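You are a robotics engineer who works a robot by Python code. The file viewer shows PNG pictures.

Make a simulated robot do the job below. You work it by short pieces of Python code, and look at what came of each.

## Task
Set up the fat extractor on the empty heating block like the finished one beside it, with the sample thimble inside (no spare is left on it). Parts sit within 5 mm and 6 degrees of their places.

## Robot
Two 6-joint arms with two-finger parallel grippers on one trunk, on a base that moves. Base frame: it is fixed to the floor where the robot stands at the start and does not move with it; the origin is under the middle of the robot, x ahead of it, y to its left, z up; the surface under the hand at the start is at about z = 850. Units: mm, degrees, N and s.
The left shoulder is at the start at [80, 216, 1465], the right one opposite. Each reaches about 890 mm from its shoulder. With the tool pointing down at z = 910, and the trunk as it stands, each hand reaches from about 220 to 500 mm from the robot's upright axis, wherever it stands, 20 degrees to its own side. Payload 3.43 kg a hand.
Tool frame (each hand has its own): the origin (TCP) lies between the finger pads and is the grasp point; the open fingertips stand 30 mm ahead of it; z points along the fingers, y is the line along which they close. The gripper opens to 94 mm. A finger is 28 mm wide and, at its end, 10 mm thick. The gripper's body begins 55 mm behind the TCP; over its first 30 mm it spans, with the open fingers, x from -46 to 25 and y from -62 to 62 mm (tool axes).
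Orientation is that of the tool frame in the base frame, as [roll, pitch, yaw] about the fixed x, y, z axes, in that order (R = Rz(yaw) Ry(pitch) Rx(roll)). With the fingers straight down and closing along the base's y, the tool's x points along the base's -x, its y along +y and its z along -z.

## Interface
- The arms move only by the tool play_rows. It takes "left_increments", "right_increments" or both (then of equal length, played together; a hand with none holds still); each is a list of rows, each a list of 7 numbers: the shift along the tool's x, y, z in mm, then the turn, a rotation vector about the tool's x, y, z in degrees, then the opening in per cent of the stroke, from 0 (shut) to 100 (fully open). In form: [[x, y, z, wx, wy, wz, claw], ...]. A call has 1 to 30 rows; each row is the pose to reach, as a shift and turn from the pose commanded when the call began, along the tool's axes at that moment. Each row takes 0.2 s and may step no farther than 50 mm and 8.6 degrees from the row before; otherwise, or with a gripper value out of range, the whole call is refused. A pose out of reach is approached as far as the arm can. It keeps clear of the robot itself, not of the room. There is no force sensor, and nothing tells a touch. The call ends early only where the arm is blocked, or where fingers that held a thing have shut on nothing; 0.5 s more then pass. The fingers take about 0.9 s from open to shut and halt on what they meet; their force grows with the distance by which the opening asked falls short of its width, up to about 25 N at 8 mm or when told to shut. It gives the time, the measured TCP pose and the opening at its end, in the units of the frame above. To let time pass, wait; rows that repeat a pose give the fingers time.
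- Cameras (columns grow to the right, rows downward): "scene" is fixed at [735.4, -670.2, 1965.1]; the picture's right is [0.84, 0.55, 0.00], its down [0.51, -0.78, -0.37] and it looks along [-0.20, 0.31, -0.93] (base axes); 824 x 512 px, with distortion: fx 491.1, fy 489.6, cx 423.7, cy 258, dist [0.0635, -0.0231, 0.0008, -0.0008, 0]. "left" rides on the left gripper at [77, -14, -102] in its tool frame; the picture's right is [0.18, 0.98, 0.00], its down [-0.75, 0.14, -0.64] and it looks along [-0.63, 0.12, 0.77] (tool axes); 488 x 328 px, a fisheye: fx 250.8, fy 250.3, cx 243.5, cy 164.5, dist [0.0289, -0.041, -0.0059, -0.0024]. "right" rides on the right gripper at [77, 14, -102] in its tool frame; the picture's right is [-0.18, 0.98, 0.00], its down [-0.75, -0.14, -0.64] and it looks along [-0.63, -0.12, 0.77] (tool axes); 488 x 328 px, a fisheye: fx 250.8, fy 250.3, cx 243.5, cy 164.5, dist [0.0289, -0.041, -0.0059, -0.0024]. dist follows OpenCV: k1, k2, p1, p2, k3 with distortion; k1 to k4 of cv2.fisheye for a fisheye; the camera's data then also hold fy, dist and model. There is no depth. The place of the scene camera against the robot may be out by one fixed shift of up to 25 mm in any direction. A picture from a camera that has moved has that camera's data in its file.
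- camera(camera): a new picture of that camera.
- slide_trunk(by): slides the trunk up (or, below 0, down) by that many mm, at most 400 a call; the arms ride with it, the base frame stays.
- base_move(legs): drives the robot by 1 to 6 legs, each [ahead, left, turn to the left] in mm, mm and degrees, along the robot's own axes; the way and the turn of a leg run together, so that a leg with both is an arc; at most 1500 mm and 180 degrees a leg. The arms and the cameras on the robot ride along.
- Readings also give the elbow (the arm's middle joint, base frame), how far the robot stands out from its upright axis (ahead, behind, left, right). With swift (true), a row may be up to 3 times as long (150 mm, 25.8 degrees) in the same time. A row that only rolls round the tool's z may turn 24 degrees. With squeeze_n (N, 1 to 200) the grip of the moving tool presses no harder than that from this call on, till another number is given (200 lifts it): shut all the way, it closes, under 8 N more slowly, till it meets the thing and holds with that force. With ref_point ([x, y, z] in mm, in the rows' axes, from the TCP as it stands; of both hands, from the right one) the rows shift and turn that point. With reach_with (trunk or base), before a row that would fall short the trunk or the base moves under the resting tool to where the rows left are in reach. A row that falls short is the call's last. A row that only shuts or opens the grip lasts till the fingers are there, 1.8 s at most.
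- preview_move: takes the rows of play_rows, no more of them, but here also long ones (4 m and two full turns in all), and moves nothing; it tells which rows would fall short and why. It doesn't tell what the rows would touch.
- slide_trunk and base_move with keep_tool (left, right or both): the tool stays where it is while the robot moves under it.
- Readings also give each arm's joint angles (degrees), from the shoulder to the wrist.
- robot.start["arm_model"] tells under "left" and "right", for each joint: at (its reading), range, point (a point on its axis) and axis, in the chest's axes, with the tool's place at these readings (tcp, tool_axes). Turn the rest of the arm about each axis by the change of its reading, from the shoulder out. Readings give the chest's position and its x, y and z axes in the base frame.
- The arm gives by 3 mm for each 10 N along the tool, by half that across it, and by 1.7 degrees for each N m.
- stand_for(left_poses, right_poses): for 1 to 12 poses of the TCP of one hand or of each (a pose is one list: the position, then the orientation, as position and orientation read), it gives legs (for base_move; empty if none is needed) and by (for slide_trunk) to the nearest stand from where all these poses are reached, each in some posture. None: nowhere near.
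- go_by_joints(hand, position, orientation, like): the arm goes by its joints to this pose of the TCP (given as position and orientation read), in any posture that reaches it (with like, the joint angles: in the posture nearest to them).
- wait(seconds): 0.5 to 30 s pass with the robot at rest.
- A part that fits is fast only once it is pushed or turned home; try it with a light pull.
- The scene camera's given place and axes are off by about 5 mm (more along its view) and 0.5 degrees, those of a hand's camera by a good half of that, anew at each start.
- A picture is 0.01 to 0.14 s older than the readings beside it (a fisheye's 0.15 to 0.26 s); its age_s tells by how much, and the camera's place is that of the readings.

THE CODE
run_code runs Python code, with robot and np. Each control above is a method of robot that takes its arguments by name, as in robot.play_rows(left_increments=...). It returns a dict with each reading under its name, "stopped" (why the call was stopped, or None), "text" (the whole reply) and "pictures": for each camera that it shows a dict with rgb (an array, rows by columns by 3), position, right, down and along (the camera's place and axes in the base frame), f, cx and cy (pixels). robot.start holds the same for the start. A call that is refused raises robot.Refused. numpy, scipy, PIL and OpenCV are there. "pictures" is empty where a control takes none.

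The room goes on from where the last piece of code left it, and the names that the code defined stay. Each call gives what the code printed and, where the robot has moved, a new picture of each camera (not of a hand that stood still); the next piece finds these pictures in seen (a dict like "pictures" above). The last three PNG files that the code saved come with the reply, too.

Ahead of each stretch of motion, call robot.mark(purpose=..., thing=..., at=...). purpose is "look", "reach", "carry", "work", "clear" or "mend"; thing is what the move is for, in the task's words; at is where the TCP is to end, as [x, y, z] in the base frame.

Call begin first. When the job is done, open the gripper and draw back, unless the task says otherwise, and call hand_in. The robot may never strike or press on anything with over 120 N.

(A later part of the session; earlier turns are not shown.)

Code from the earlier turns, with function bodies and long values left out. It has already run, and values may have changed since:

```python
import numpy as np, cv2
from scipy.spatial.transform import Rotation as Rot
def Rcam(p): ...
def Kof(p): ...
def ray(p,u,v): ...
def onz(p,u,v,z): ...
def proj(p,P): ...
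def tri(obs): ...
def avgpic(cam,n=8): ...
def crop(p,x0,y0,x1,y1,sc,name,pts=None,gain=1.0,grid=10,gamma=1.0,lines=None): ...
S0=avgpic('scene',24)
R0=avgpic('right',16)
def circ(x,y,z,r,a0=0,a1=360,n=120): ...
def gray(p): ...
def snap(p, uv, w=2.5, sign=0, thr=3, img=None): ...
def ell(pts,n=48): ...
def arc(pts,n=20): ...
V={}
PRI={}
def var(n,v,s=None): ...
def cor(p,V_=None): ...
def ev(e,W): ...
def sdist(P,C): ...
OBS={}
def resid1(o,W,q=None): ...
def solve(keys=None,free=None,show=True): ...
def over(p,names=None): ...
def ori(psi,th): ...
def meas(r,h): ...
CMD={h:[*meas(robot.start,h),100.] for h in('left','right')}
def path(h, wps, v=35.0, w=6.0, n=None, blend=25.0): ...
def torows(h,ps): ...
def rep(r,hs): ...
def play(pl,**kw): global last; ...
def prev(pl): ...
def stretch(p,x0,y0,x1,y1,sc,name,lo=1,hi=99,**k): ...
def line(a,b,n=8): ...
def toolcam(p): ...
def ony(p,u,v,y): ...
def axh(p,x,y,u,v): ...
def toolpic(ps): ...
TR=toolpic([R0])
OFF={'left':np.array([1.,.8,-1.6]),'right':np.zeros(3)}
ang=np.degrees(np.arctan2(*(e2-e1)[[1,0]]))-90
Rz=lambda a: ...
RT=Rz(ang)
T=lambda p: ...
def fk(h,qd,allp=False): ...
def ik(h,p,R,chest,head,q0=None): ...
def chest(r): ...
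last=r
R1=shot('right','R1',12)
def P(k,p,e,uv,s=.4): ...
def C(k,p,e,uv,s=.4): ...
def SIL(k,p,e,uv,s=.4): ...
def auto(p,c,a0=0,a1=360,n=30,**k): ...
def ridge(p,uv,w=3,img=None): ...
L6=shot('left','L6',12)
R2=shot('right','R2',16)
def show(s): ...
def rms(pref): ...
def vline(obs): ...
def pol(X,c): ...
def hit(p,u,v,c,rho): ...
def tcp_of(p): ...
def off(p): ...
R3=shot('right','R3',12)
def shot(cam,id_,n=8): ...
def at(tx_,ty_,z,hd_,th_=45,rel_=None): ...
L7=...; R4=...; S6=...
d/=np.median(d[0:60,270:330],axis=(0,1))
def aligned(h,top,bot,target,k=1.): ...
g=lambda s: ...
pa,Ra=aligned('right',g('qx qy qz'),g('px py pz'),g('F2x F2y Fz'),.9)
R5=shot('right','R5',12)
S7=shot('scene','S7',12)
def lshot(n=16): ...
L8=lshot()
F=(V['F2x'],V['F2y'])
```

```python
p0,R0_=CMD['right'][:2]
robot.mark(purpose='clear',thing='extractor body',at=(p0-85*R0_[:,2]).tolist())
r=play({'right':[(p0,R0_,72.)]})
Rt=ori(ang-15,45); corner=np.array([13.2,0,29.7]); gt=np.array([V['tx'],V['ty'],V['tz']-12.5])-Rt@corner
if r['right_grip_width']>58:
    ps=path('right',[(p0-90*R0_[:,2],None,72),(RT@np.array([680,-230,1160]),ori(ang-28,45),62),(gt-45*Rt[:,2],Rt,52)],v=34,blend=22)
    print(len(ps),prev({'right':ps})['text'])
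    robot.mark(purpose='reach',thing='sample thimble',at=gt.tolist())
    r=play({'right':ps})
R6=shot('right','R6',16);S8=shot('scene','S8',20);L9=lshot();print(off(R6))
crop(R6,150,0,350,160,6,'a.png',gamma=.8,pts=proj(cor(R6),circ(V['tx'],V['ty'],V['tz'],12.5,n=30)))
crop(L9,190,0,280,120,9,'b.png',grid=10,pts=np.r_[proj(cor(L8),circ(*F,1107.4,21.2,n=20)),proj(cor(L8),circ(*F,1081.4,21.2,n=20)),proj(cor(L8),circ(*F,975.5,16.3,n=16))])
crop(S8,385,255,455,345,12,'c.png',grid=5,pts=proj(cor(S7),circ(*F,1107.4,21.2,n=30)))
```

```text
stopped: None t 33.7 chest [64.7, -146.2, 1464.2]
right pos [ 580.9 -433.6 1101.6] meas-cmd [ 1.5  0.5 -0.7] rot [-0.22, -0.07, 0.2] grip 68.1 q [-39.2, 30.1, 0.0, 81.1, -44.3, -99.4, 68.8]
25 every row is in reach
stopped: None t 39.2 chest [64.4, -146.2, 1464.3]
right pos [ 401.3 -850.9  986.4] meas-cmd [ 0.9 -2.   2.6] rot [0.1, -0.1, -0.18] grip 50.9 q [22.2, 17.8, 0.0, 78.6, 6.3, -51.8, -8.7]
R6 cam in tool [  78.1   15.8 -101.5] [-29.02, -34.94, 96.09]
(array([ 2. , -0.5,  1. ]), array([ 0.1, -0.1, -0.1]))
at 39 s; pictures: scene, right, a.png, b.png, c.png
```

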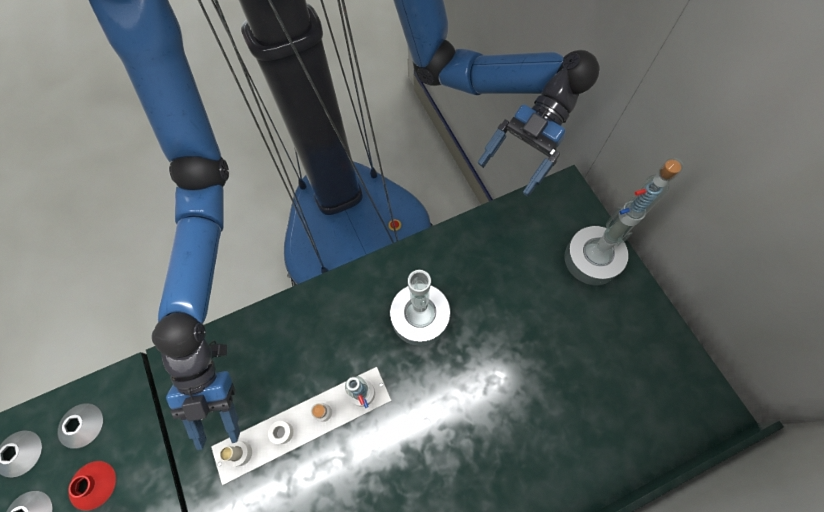

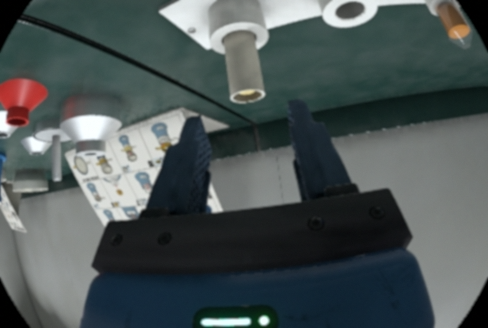

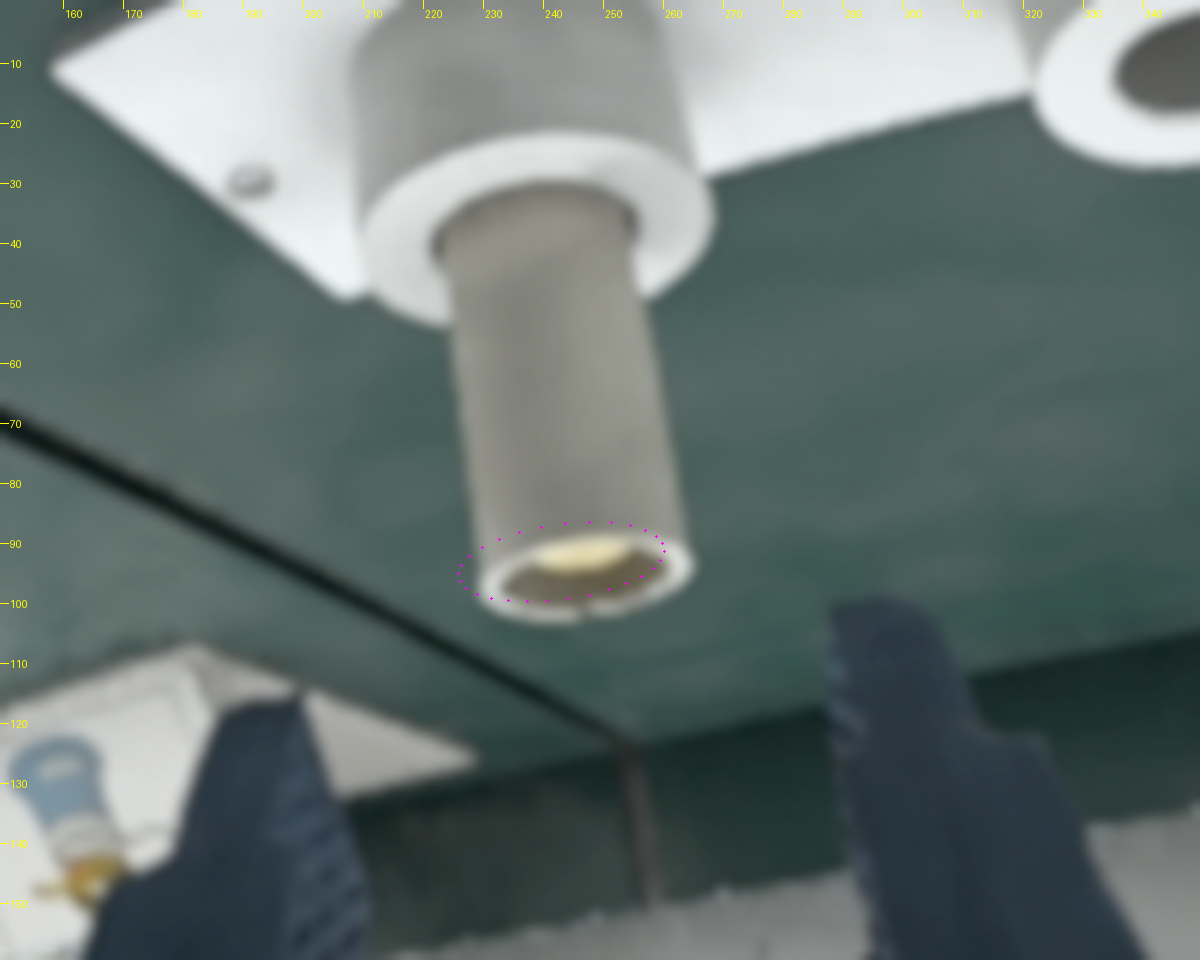

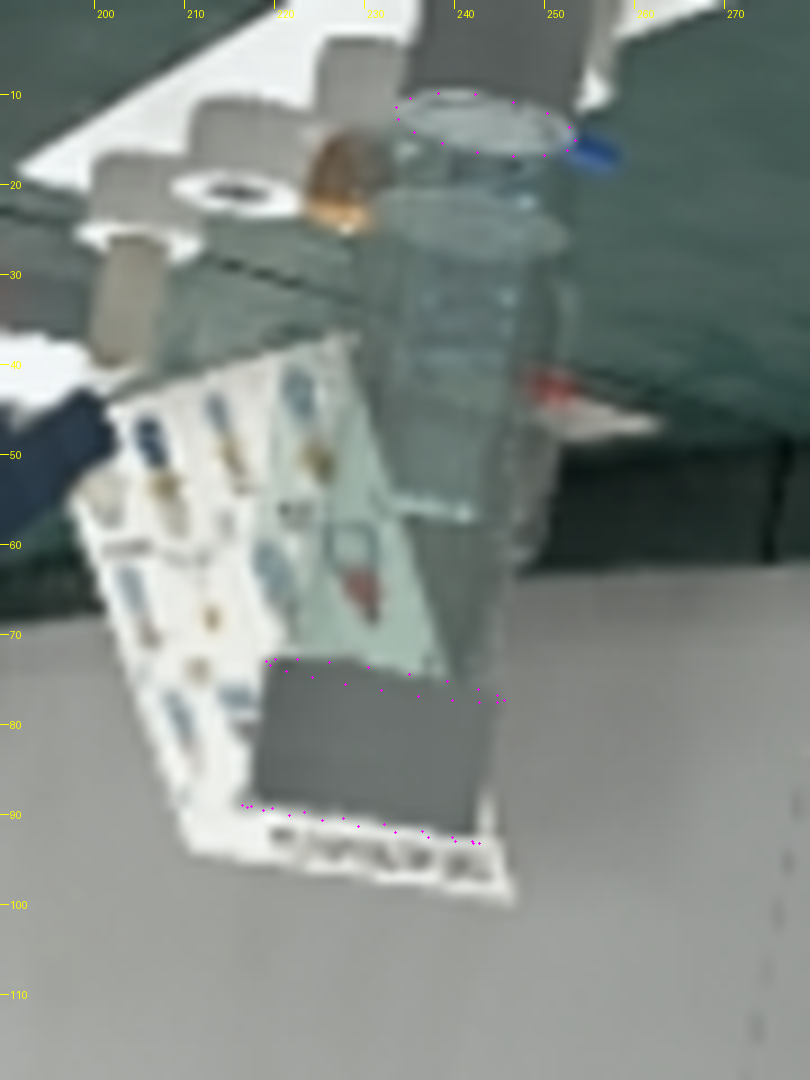

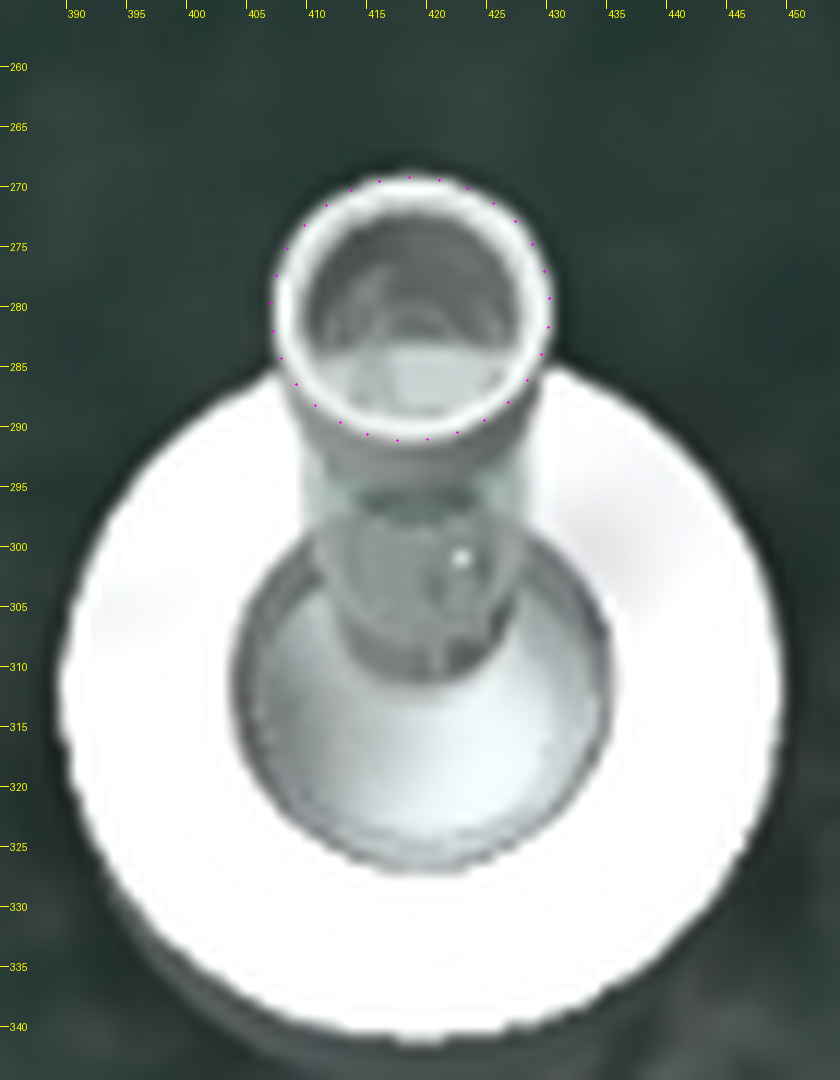

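```python
for n,v in dict(tr=13,sz=884,tsr=23,Ex=580.3,Ey=-438,Ez=1107.4).items(): var(n,v)
C('R6t',R6,'tx,ty,tz,tr',snap(R6,ell([(229.3,97),(236,90.7),(250,87.7),(265,93.5),(257,100.5),(240,103)],30),sign=-1,w=1.2),.4)
SIL('R6ts',R6,'tx,ty,tr',np.r_[snap(R6,line((225,58),(228.3,88)),w=1.5),snap(R6,line((257.7,54),(263.3,86)),w=1.5)],.4)
C('R6s',R6,'tx,ty,sz,tsr',np.r_[snap(R6,arc([(211,35),(222,25.5),(242,21.3),(260,24.7),(268.5,35),(260,47.5)]),sign=-1,w=1.5),snap(R6,line((214,50.3),(221,53.3),4),w=1.5)],.5)
P('R6A',R6,'Ax,Ay,rz',(157.2,11.3),.6);P('R6D',R6,'Dx,Dy,rz',(206.5,50),.6);P('S0D',S0,'Dx,Dy,rz',(221.8,485),.5)
C('S8t',S8,'tx,ty,tz,tr-1.3',snap(S8,arc([(226,446.6),(222,448.5),(219.7,453.5),(221,458),(224,459.6)],14),sign=1,w=1),.4)
P('R6d',R6,'dx,dy,dz',(459,32.5),1.5)
C('S8E',S8,'Ex,Ey,Ez,er',auto(S8,'Ex,Ey,Ez,er',sign=-1,w=1.3,thr=15),.3)
C('L9E',L9,'Ex,Ey,Ez,er',snap(L9,line((219,89),(238,92)),w=1.5),.3)
SIL('L9Es',L9,'Ex,Ey,er',np.r_[snap(L9,line((219,74),(217,86)),w=1.5),snap(L9,line((244.7,79),(242.6,91)),w=1.5)],.4)
for k,(e,uv) in dict(h=('hw,25+go,tipz',(287.5,100)),i=('hw,-25-go,tipz',(199.5,115))).items(): OBS['TR'+k]=('pt',TR,e,np.array(uv),1.)
TR.update(toolpic([R0,R1,R2,R3,R4,R5,R6]))
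for k in list(PRI):
    if k[0] in'LR' and '_t' in k: PRI[k]=(0,.9)
solve(show=False);show('tx ty tz tr sz rz Ex Ey Ez F2x F2y Fz cx cy cz dx dy dz hw tipz');rms(('R6','S8','L9','TR'))
print([off(p)[0] for p in(R1,R2,R3,R4,R5,R6)])
```

```text
{'tx': 431.8, 'ty': -879.5, 'tz': 935.0, 'tr': 12.9, 'sz': 885.4, 'rz': 854.9, 'Ex': 580.3, 'Ey': -438.0, 'Ez': 1107.7, 'F2x': 580.5, 'F2y': -438.1, 'Fz': 975.8, 'cx': 570.6, 'cy': -649.0, 'cz': 1013.0, 'dx': 524.3, 'dy': -726.3, 'dz': 911.2, 'hw': 13.3, 'tipz': 30.1}
{'TRd': 0.3, 'TRe': 0.3, 'TRf': 0.4, 'TRg': 0.1, 'R6t': 0.7, 'R6ts': 0.5, 'R6s': 0.2, 'R6A': 0.2, 'R6D': 0.2, 'S8t': 0.2, 'R6d': 0.4, 'S8E': 0.2, 'L9E': 0.5, 'L9Es': 0.5, 'TRh': 0.8, 'TRi': 0.9}
[array([ 1.6, -0.1,  0.8]), array([-0.3, -0.2, -0.3]), array([0.7, 0.4, 0.4]), array([ 0.1, -0.3,  0.4]), array([ 0.4, -0.5,  1.2]), array([ 0.5, -0.5,  0.4])]
at 39 s; pictures: none, as the robot has not moved
```

```python
OFF['right']=off(R6)[0]; corner=np.array([V['hw'],0,V['tipz']])
gt=np.array([V['tx'],V['ty'],V['tz']-13])-Rt@corner
robot.mark(purpose='reach',thing='sample thimble',at=gt.tolist())
ps=path('right',[(gt-OFF['right'],Rt,42)],v=15)
ps.append((ps[-1][0],ps[-1][1],0.))
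r=play({'right':ps},squeeze_n=6)
R7=shot('right','R7',12);S9=shot('scene','S9');print(off(R7))
crop(R7,170,20,330,170,7,'a.png',gamma=.7,pts=np.r_[proj(cor(R7),circ(V['tx'],V['ty'],V['tz'],V['tr'],n=30)),proj(cor(R7),circ(V['tx'],V['ty'],V['sz'],V['tsr'],n=40))])
crop(S9,200,425,260,480,14,'b.png',grid=5,pts=proj(cor(S9),circ(V['tx'],V['ty'],V['tz'],V['tr'],n=30)))
```

```text
stopped: None t 42.4 chest [64.3, -146.3, 1464.3]
right pos [ 424.4 -872.1  951.8] meas-cmd [ 1.3 -1.6 -0.6] rot [0.12, 0.02, 0.15] grip 23.4 q [21.7, 24.2, 0.0, 63.2, 7.1, -42.9, -9.9]
R7 cam in tool [  77.    13.5 -102.6] [-28.87, -34.86, 96.1]
(array([ 0.5, -1.7, -0. ]), array([0.2, 0.1, 0.1]))
at 42 s; pictures: scene, right, a.png, b.png
```

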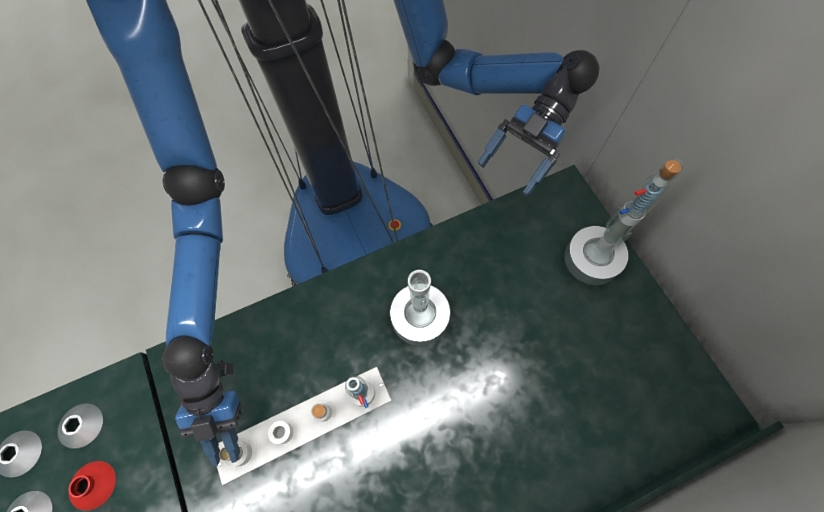

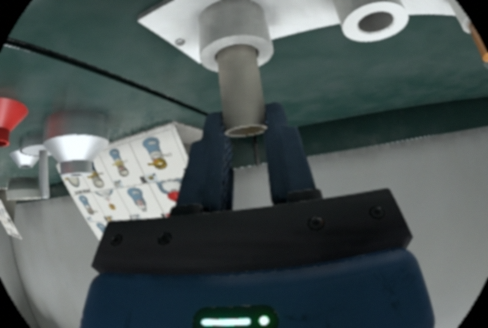

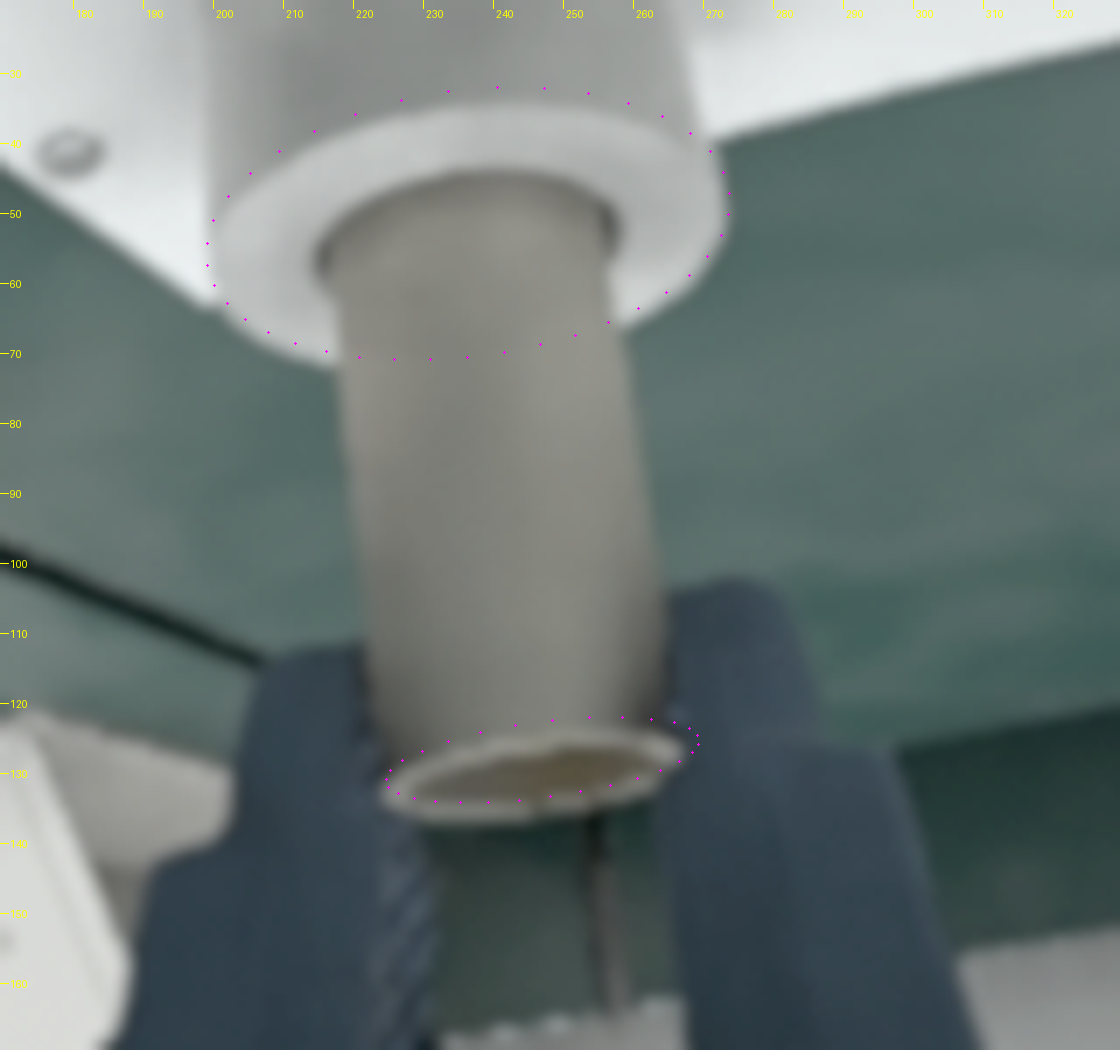

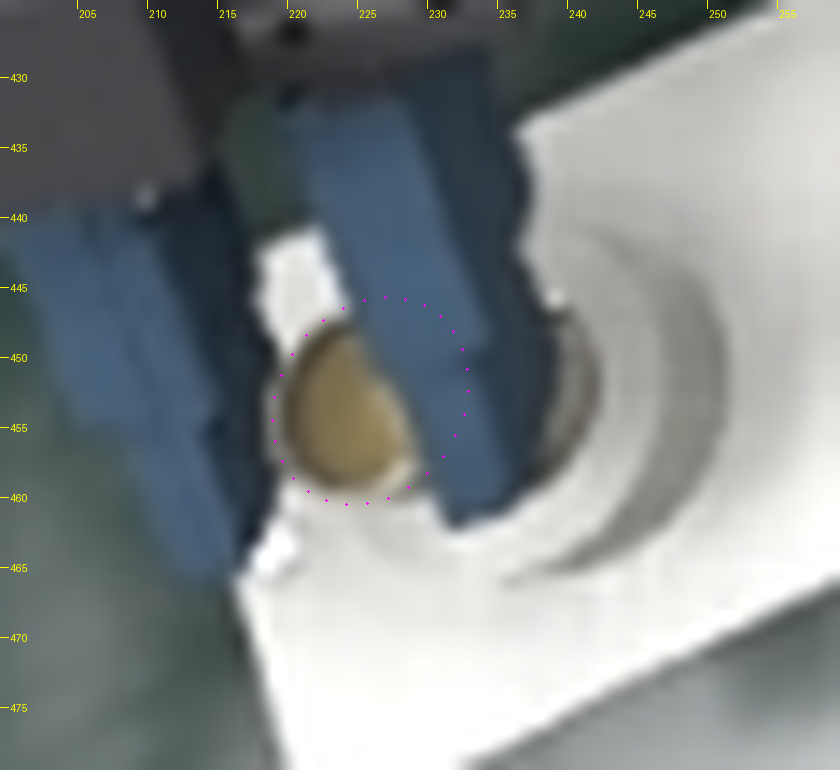

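```python
p0=CMD['right'][0].copy()
rel=Rt.T@(np.array([V['tx'],V['ty'],V['tz']+.7])-p0)
Et=T(g('Ex Ey Ez'))
robot.mark(purpose='carry',thing='sample thimble',at=at(Et[0],Et[1],1123,15)[0].tolist())
r=play({'right':path('right',[(p0+[0,0,24],None,0)],v=12)})
R8=shot('right','R8',6)
a=gray(R7)[118:140,228:262].astype(np.float32);m=cv2.matchTemplate(gray(R8)[98:150,218:272].astype(np.float32),a,cv2.TM_CCOEFF_NORMED);_,sc,_,loc=cv2.minMaxLoc(m);sh=(loc[0]-10,loc[1]-20);print(sc,sh)
if sc>.6 and abs(sh[1])<=2 and r['right_grip_width']>20:
    ps=path('right',[(p0+[0,0,75],None,None),at(745,-370,1140,-4),at(Et[0],-190,1212,9),at(Et[0],Et[1],1203,15)],v=28,blend=20)
    print(len(ps),prev({'right':ps})['text'])
    r=play({'right':ps})
    R9=shot('right','R9',12);S10=shot('scene','S10',12);L10=lshot();print(off(R9));E2=(V['Ex'],V['Ey'])
    crop(L10,180,65,280,175,9,'b.png',grid=10,pts=np.r_[proj(cor(L10),circ(*E2,1203,12.9,n=20)),proj(cor(L10),circ(*E2,1123,12.9,n=20))])
    crop(R9,170,0,330,150,7,'c.png',gamma=.8,pts=proj(cor(R9),circ(*E2,V['Ez'],21.2,n=40)))
    crop(np.hstack([R7['rgb'][:,180:310],R8['rgb'][:,180:310],R9['rgb'][:,180:310]]),0,0,390,170,4,'a.png',gamma=.8,grid=20)
```

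```text
stopped: None t 43.5 chest [64.3, -146.2, 1464.3]
right pos [ 424.4 -872.3  976.3] meas-cmd [ 1.3 -1.8 -0.1] rot [0.15, -0.15, 0.19] grip 23.4 q [21.7, 23.6, 0.0, 68.4, 6.5, -47.5, -9.1]
R8 cam in tool [  76.7   14.1 -101.8] [-28.81, -34.94, 96.04]
0.9785054326057434 (0, 0)
27 every row is in reach
stopped: None t 49.3 chest [64.4, -146.1, 1464.3]
right pos [ 568.6 -434.4 1220.2] meas-cmd [0.4 0.1 0.5] rot [0.07, -0.02, 0.15] grip 23.4 q [-27.8, 23.0, 0.0, 116.8, -9.1, -95.6, 8.3]
R9 cam in tool [  77.7   13.3 -101. ] [-28.82, -35.03, 95.99]
(array([ 0.1, -0.9, -0.3]), array([-0.1,  0. ,  0. ]))
at 49 s; pictures: scene, right, b.png, c.png, a.png
```

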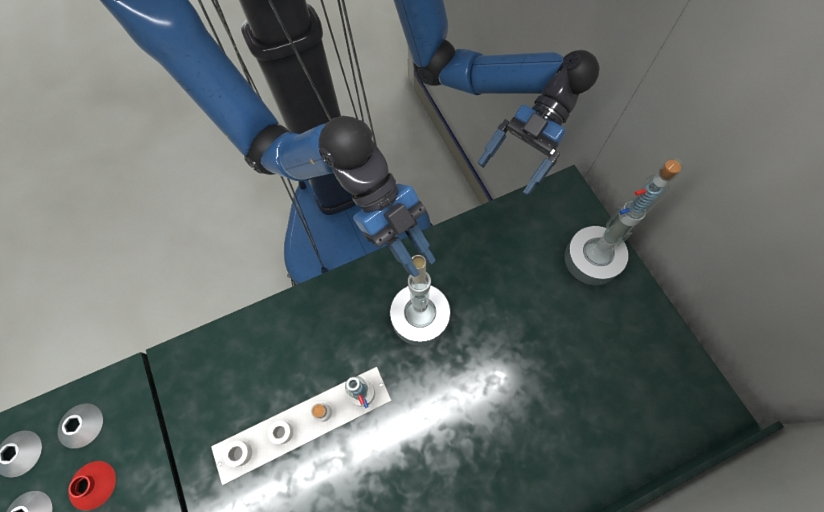

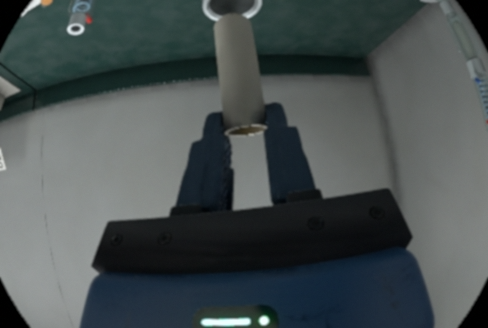

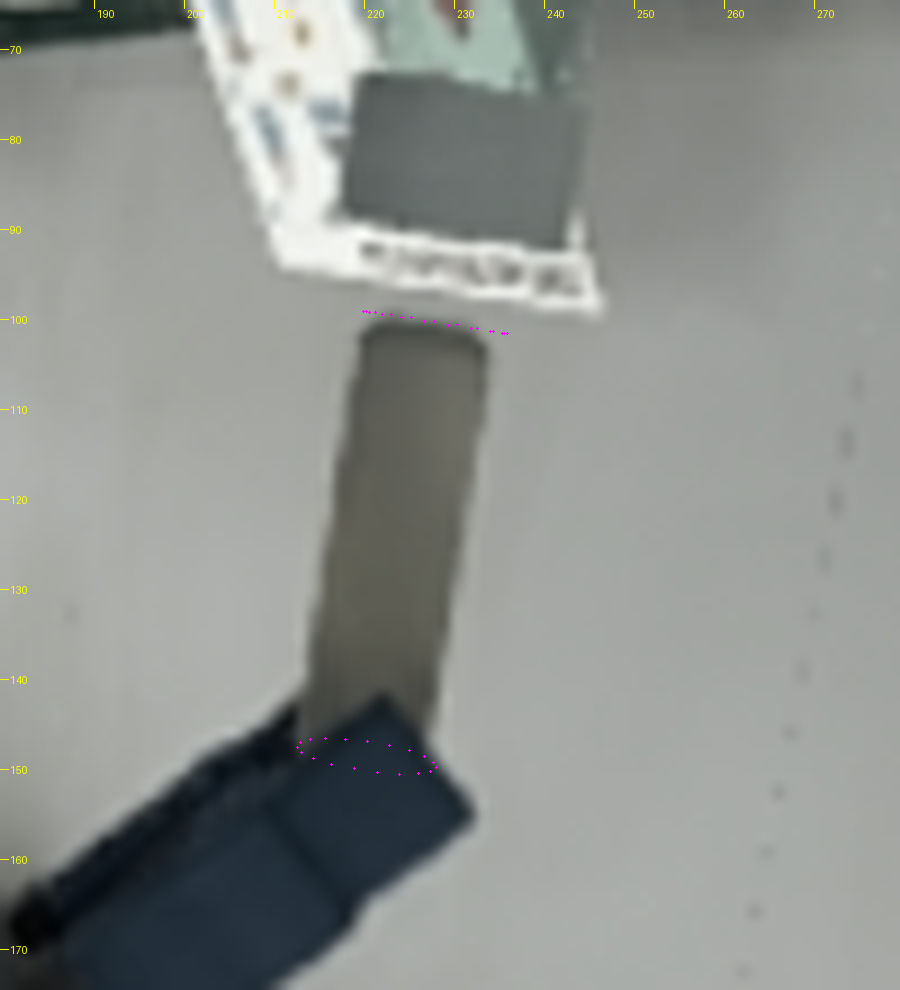

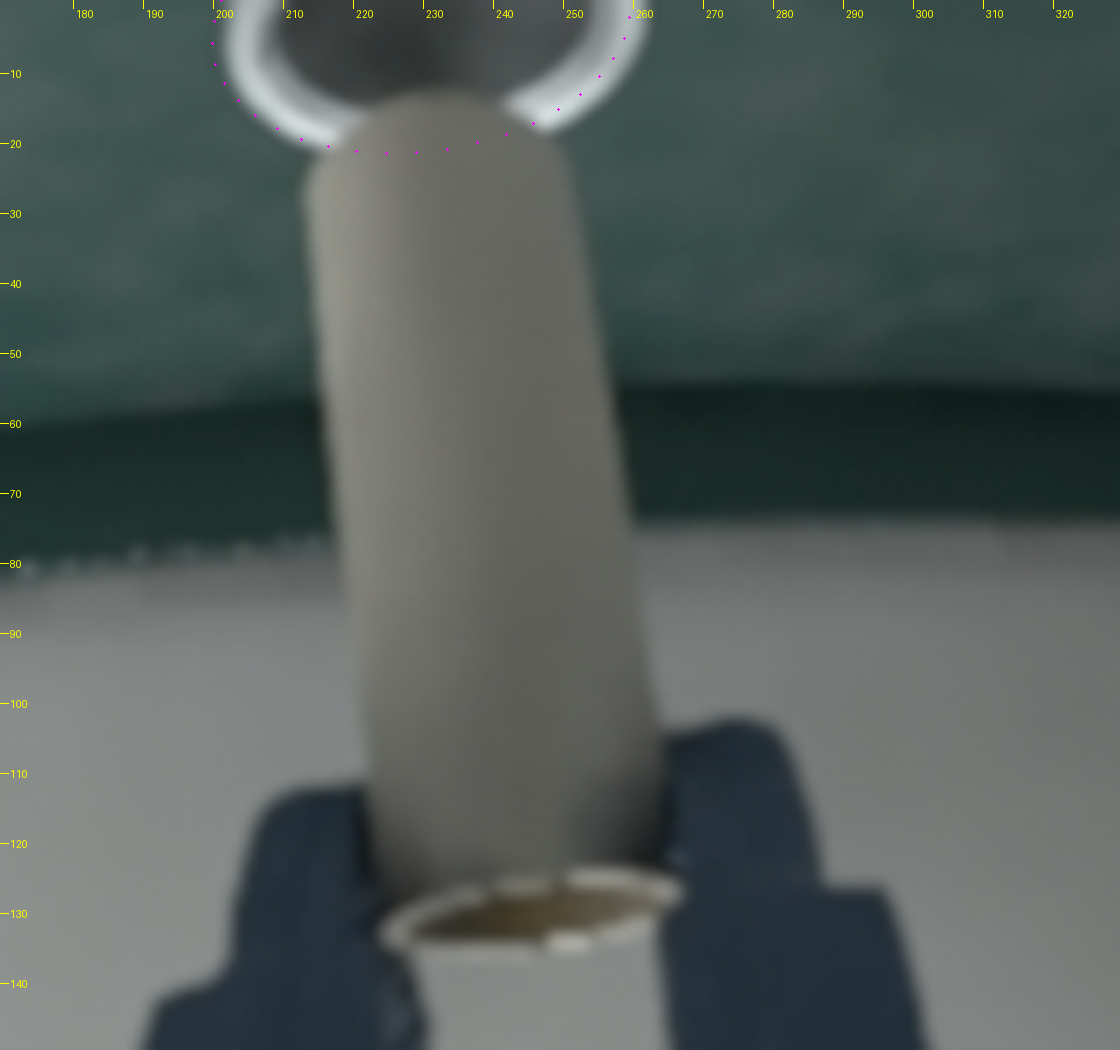

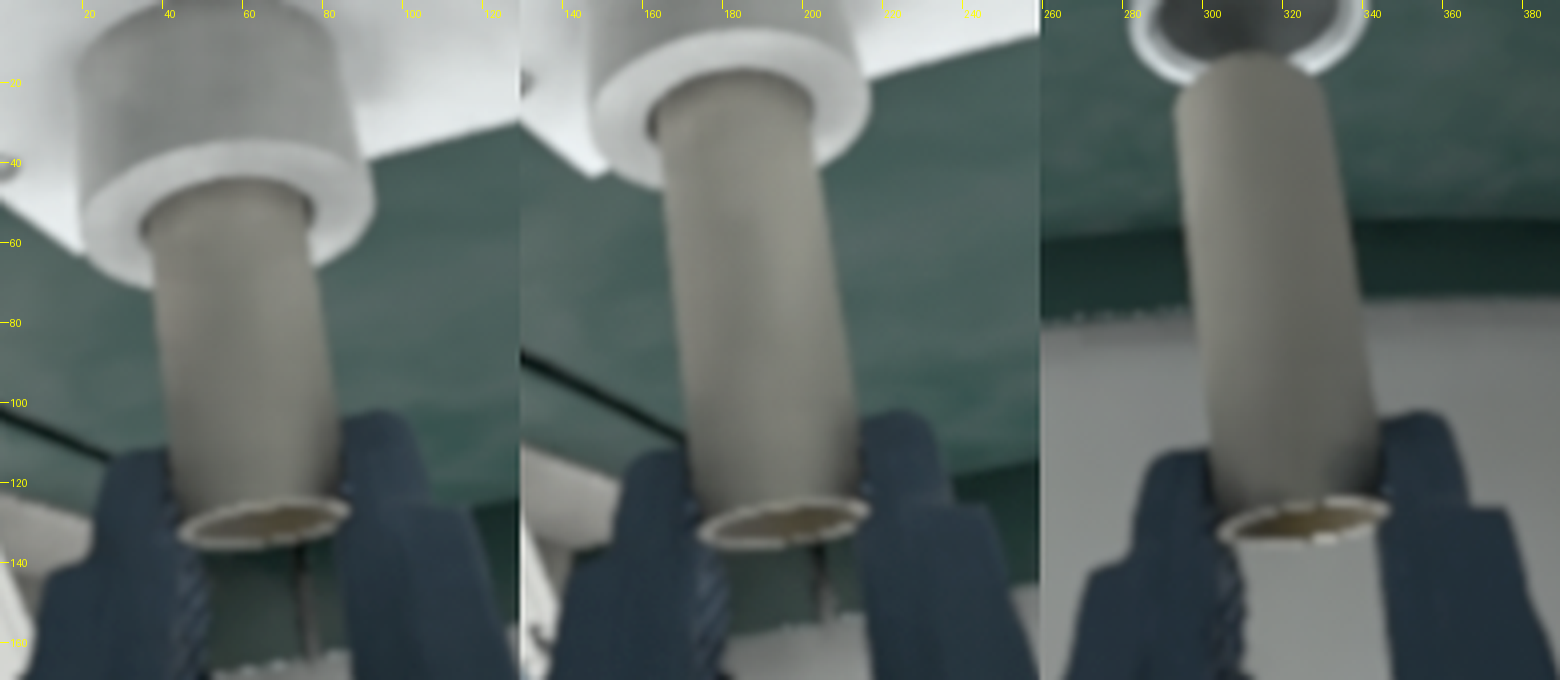

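```python
for n,v in dict(ux=580,uy=-438,vx=580,vy=-438,kz=1190).items(): var(n,v)
e=auto(R9,'Ex,Ey,Ez,er',0,360,60,sign=-1,w=3,thr=10);e=e[(e[:,1]>1.5)&((e[:,0]<214)|(e[:,0]>249))];C('R9E',R9,'Ex,Ey,Ez,er',e,.3)
def silauto(p,x,y,r,z0,z1,n=8,w=2.5,**k):
    q=cor(p); d=np.array([x,y])-q['position'][:2]; D=np.linalg.norm(d); d/=D; nn=np.array([-d[1],d[0]]); out=[]
    for s in(-1,1):
        c=np.array([x,y])+r*(s*nn*np.sqrt(1-(r/D)**2)-d*r/D); out.append(snap(p,proj(q,line((*c,z0),(*c,z1),n)),w=w,**k))
    return np.concatenate(out)
for nm,p in(('R9',R9),('L10',L10)):
    SIL(nm+'u',p,'ux,uy,tr-.5',silauto(p,*E2,12.5,1129,1141),.3);SIL(nm+'v',p,'vx,vy,tr-.5',silauto(p,*E2,12.5,1175,1187,thr=1.5),.3)
solve(show=False);show('Ex Ey Ez ux uy vx vy tr');rms(('R9','L10'));print([len(OBS[k][3]) for k in('R9u','R9v','L10u','L10v')])
t,R=tcp_of(R9);ck=t+R@np.array([V['hw'],12,V['tipz']]);print('corner',ck,proj(cor(L10),[ck,ck+8*R[:,1]]),axh(L10,*(ck+5*R[:,1])[:2],222,141.3))
```

```text
{'Ex': 580.5, 'Ey': -437.6, 'Ez': 1108.2, 'ux': 579.3, 'uy': -439.3, 'vx': 579.3, 'vy': -439.2, 'tr': 12.9}
{'R9E': 0.2, 'R9u': 0.6, 'R9v': 1.4, 'L10u': 0.5, 'L10v': 0.3}
[16, 16, 16, 16]
corner [ 582.5 -427.8 1188.1] [[222.4 140.7]
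 [223.3 141.7]] (np.float64(1188.25), np.float64(0.9))
at 49 s; pictures: none, as the robot has not moved
```

```python
p0=CMD['right'][0].copy(); dxy=np.array([V['Ex']-V['ux'],V['Ey']-V['uy'],0])
tgt=p0+dxy+[0,0,-77.5]
robot.mark(purpose='carry',thing='sample thimble',at=tgt.tolist())
r=play({'right':path('right',[(p0+dxy+[0,0,-8],None,0),(tgt,None,0)],v=10,blend=3)})
R10=shot('right','R10',8);L11=lshot()
crop(L11,180,5,280,125,8,'b.png',grid=10)
crop(R10,170,0,330,150,6,'c.png',gamma=.8)
```

```text
stopped: None t 51.7 chest [64.4, -146.1, 1464.3]
right pos [ 570.8 -433.3 1144. ] meas-cmd [ 1.4 -0.5  1.8] rot [-0.0, -0.0, 0.08] grip 23.4 q [-27.9, 16.0, 0.0, 111.2, -9.2, -83.1, 10.4]
R10 cam in tool [  77.3   14.4 -101.3] [-29.01, -34.9, 96.05]
at 52 s; pictures: scene, right, b.png, c.png
```

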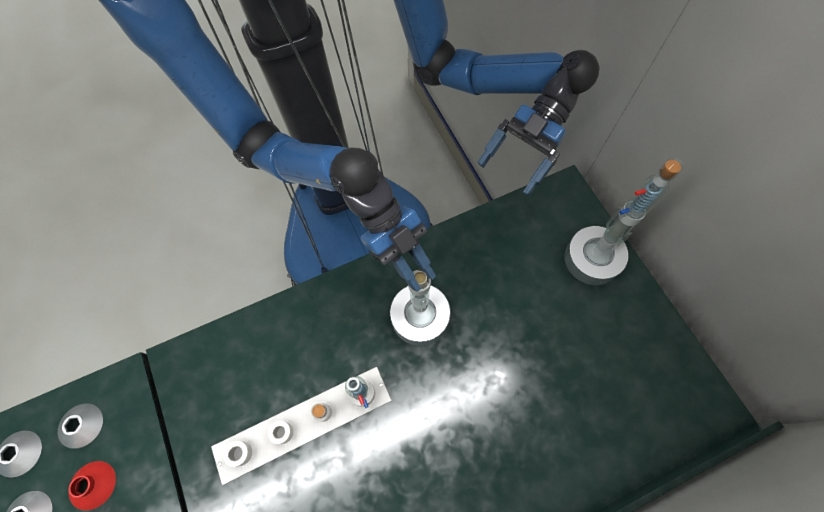

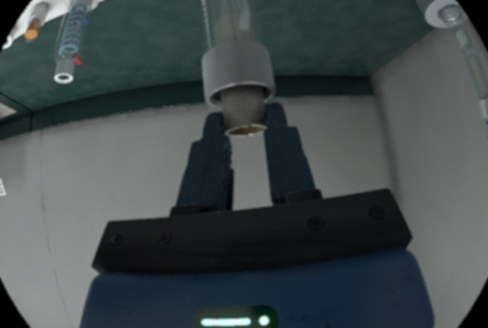

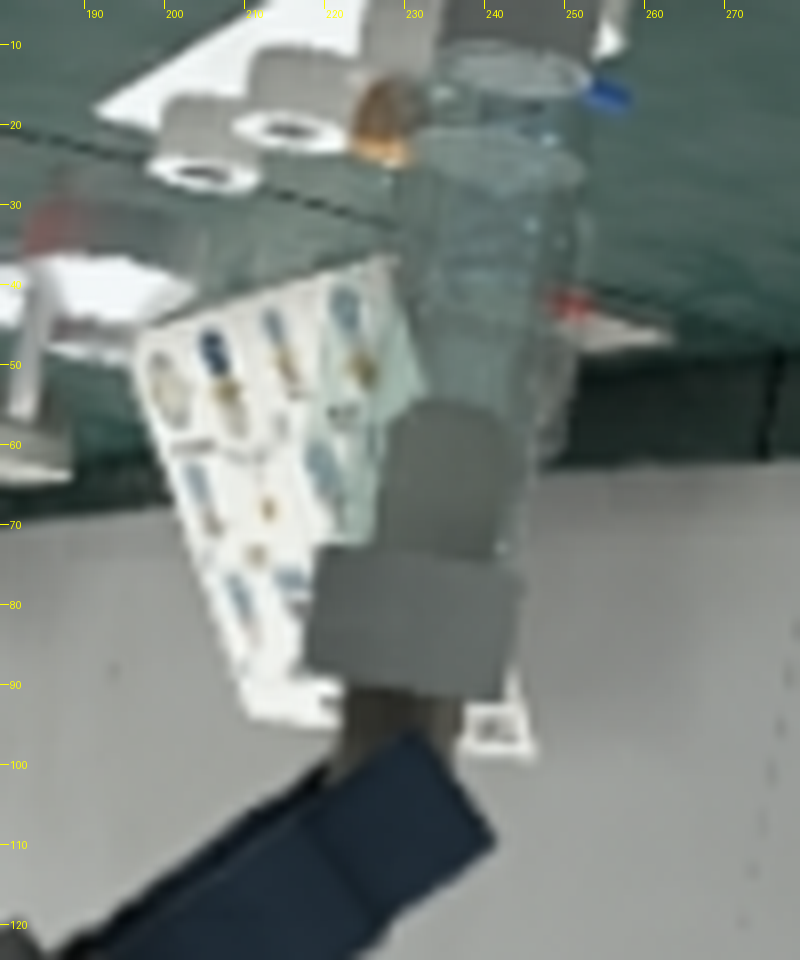

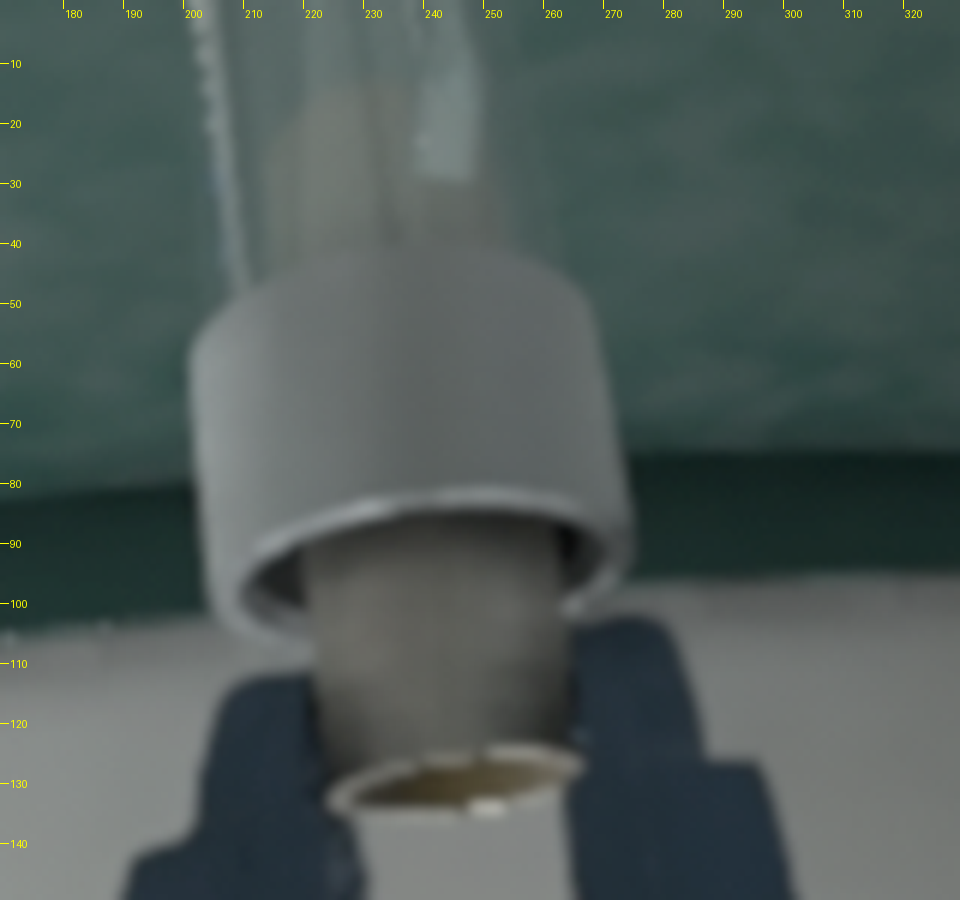

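```python
p0,R0_=CMD['right'][:2]; p1=p0+[0,0,-4.5]-.6*R0_[:,1]
robot.mark(purpose='carry',thing='sample thimble',at=p1.tolist())
r=play({'right':[((p0+p1)/2,R0_,0.),(p1,R0_,0.),(p1,R0_,40.)]})
L12=lshot();R11=shot('right','R11',6)
crop(L12,180,5,280,125,8,'b.png',grid=10)
crop(R11,170,0,330,150,6,'c.png',gamma=.8)
```

```text
stopped: None t 52.8 chest [64.1, -146.0, 1464.3]
right pos [ 568.8 -435.2 1138.5] meas-cmd [-0.4 -1.8  0.8] rot [0.03, 0.1, 0.08] grip 37.4 q [-27.8, 15.3, 0.0, 111.1, -9.2, -82.2, 10.4]
R11 cam in tool [  76.    15.6 -101.9] [-29.04, -35.02, 96.05]
at 53 s; pictures: scene, right, b.png, c.png
```

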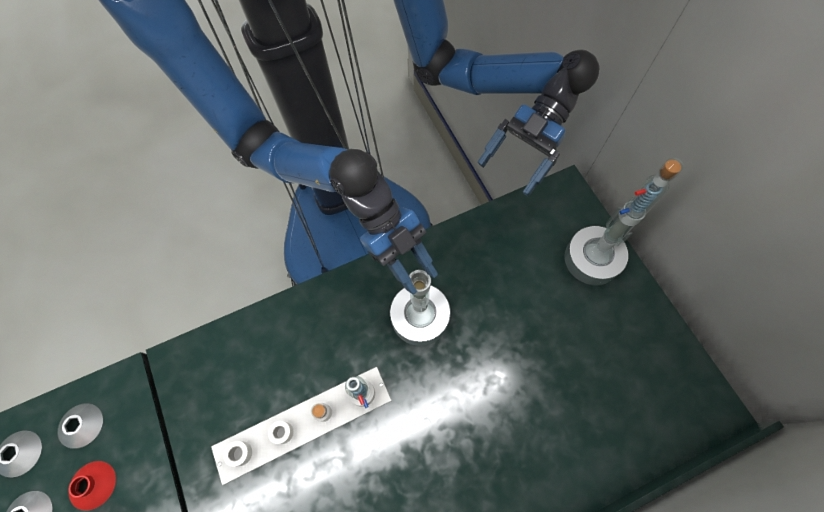

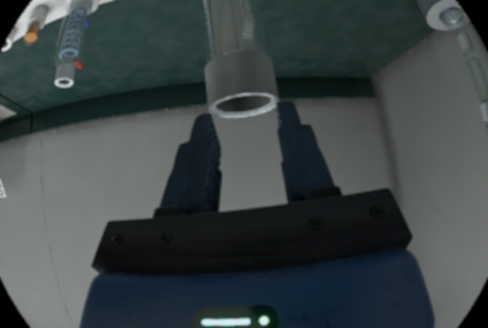

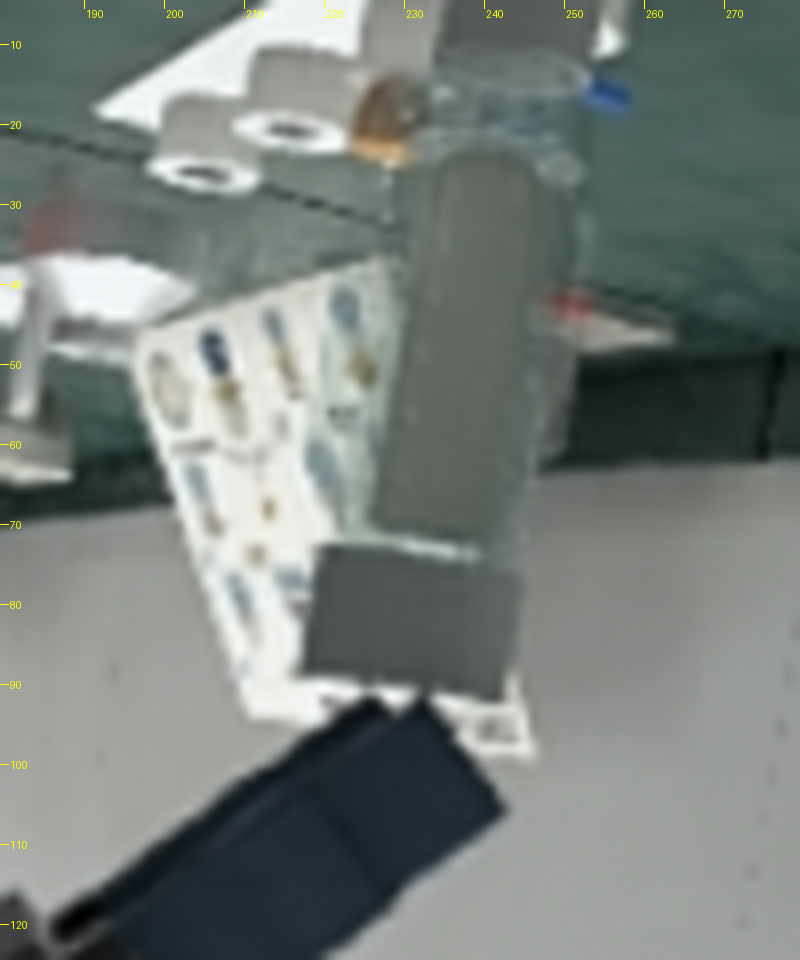

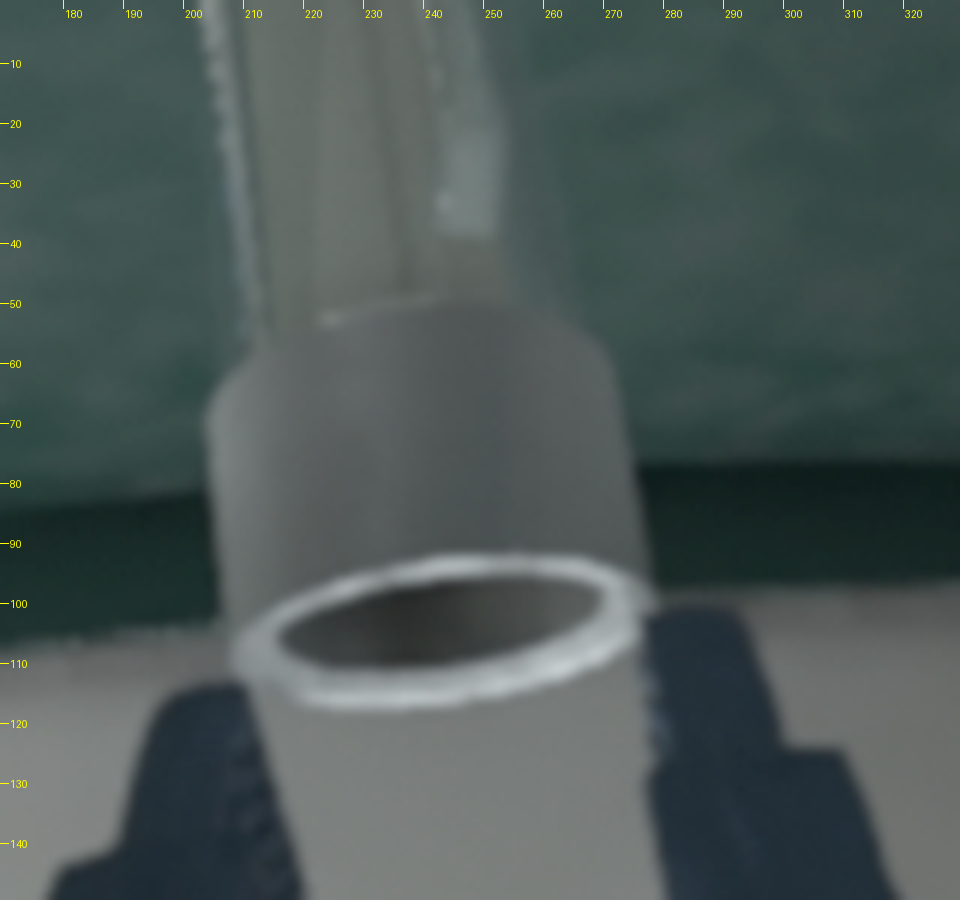

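```python
for rho in(26,28): print('vapour now',hit(R11,245.5,15,g('Ex Ey'),rho))
Rc=ori(ang+55,35); fw=Rz(ang+55)[:,0]
def gcond(): return np.array([V['cx'],V['cy'],V['cz']-22.5])+7*fw-Rc@corner
gc=gcond(); ch,hd=chest(last); print(gc,ik('right',gc,Rc,ch,hd),ik('right',(*E2,1285),ori(ang-41,35),ch,hd))
p0,R0_=CMD['right'][:2]
ps=path('right',[(p0-50*R0_[:,2],None,42),(RT@np.array([715,-250,1125]),ori(ang+38,39),48),(gc-55*Rc[:,2],Rc,54)],v=28,blend=22)
pv=prev({'right':ps});print(len(ps),pv['text'])
robot.mark(purpose='reach',thing='condenser',at=gc.tolist())
r=play({'right':ps})
R12=shot('right','R12',16);S11=shot('scene','S11',16);L13=lshot();print(off(R12))
crop(R12,170,0,330,150,8,'a.png',gamma=.8,pts=np.r_[proj(cor(R12),circ(V['cx'],V['cy'],V['cz'],12,n=30)),proj(cor(R12),circ(V['cx'],V['cy'],992,12,n=30))])
```

```text
vapour now [(169.6, np.float64(1061.5)), (38.8, np.float64(1023.0))]
vapour now [(171.5, np.float64(1063.2)), (36.9, np.float64(1021.2))]
[ 561.5 -652.9 1019. ] (array([ 11.1,  27.8,   0. ,  64.3,  52. , -71.9, -73.9]), 0.0) (array([ -41.4,   39.8,    0. ,   93.9,  -59. , -108.6,   49.1]), 0.0)
17 every row is in reach
stopped: None t 56.6 chest [64.4, -146.3, 1464.3]
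right pos [ 520.7 -671.4 1052.8] meas-cmd [ 0.4 -0.2  2.3] rot [0.03, -0.21, -0.1] grip 51.8 q [15.8, 24.8, 0.0, 75.1, 51.8, -80.1, -70.6]
R12 cam in tool [  78.    13.  -100.4] [-28.92, -34.95, 96.04]
(array([ 1.4, -1.1,  0.8]), array([-0. , -0.2, -0.1]))
at 57 s; pictures: scene, right, a.png
```

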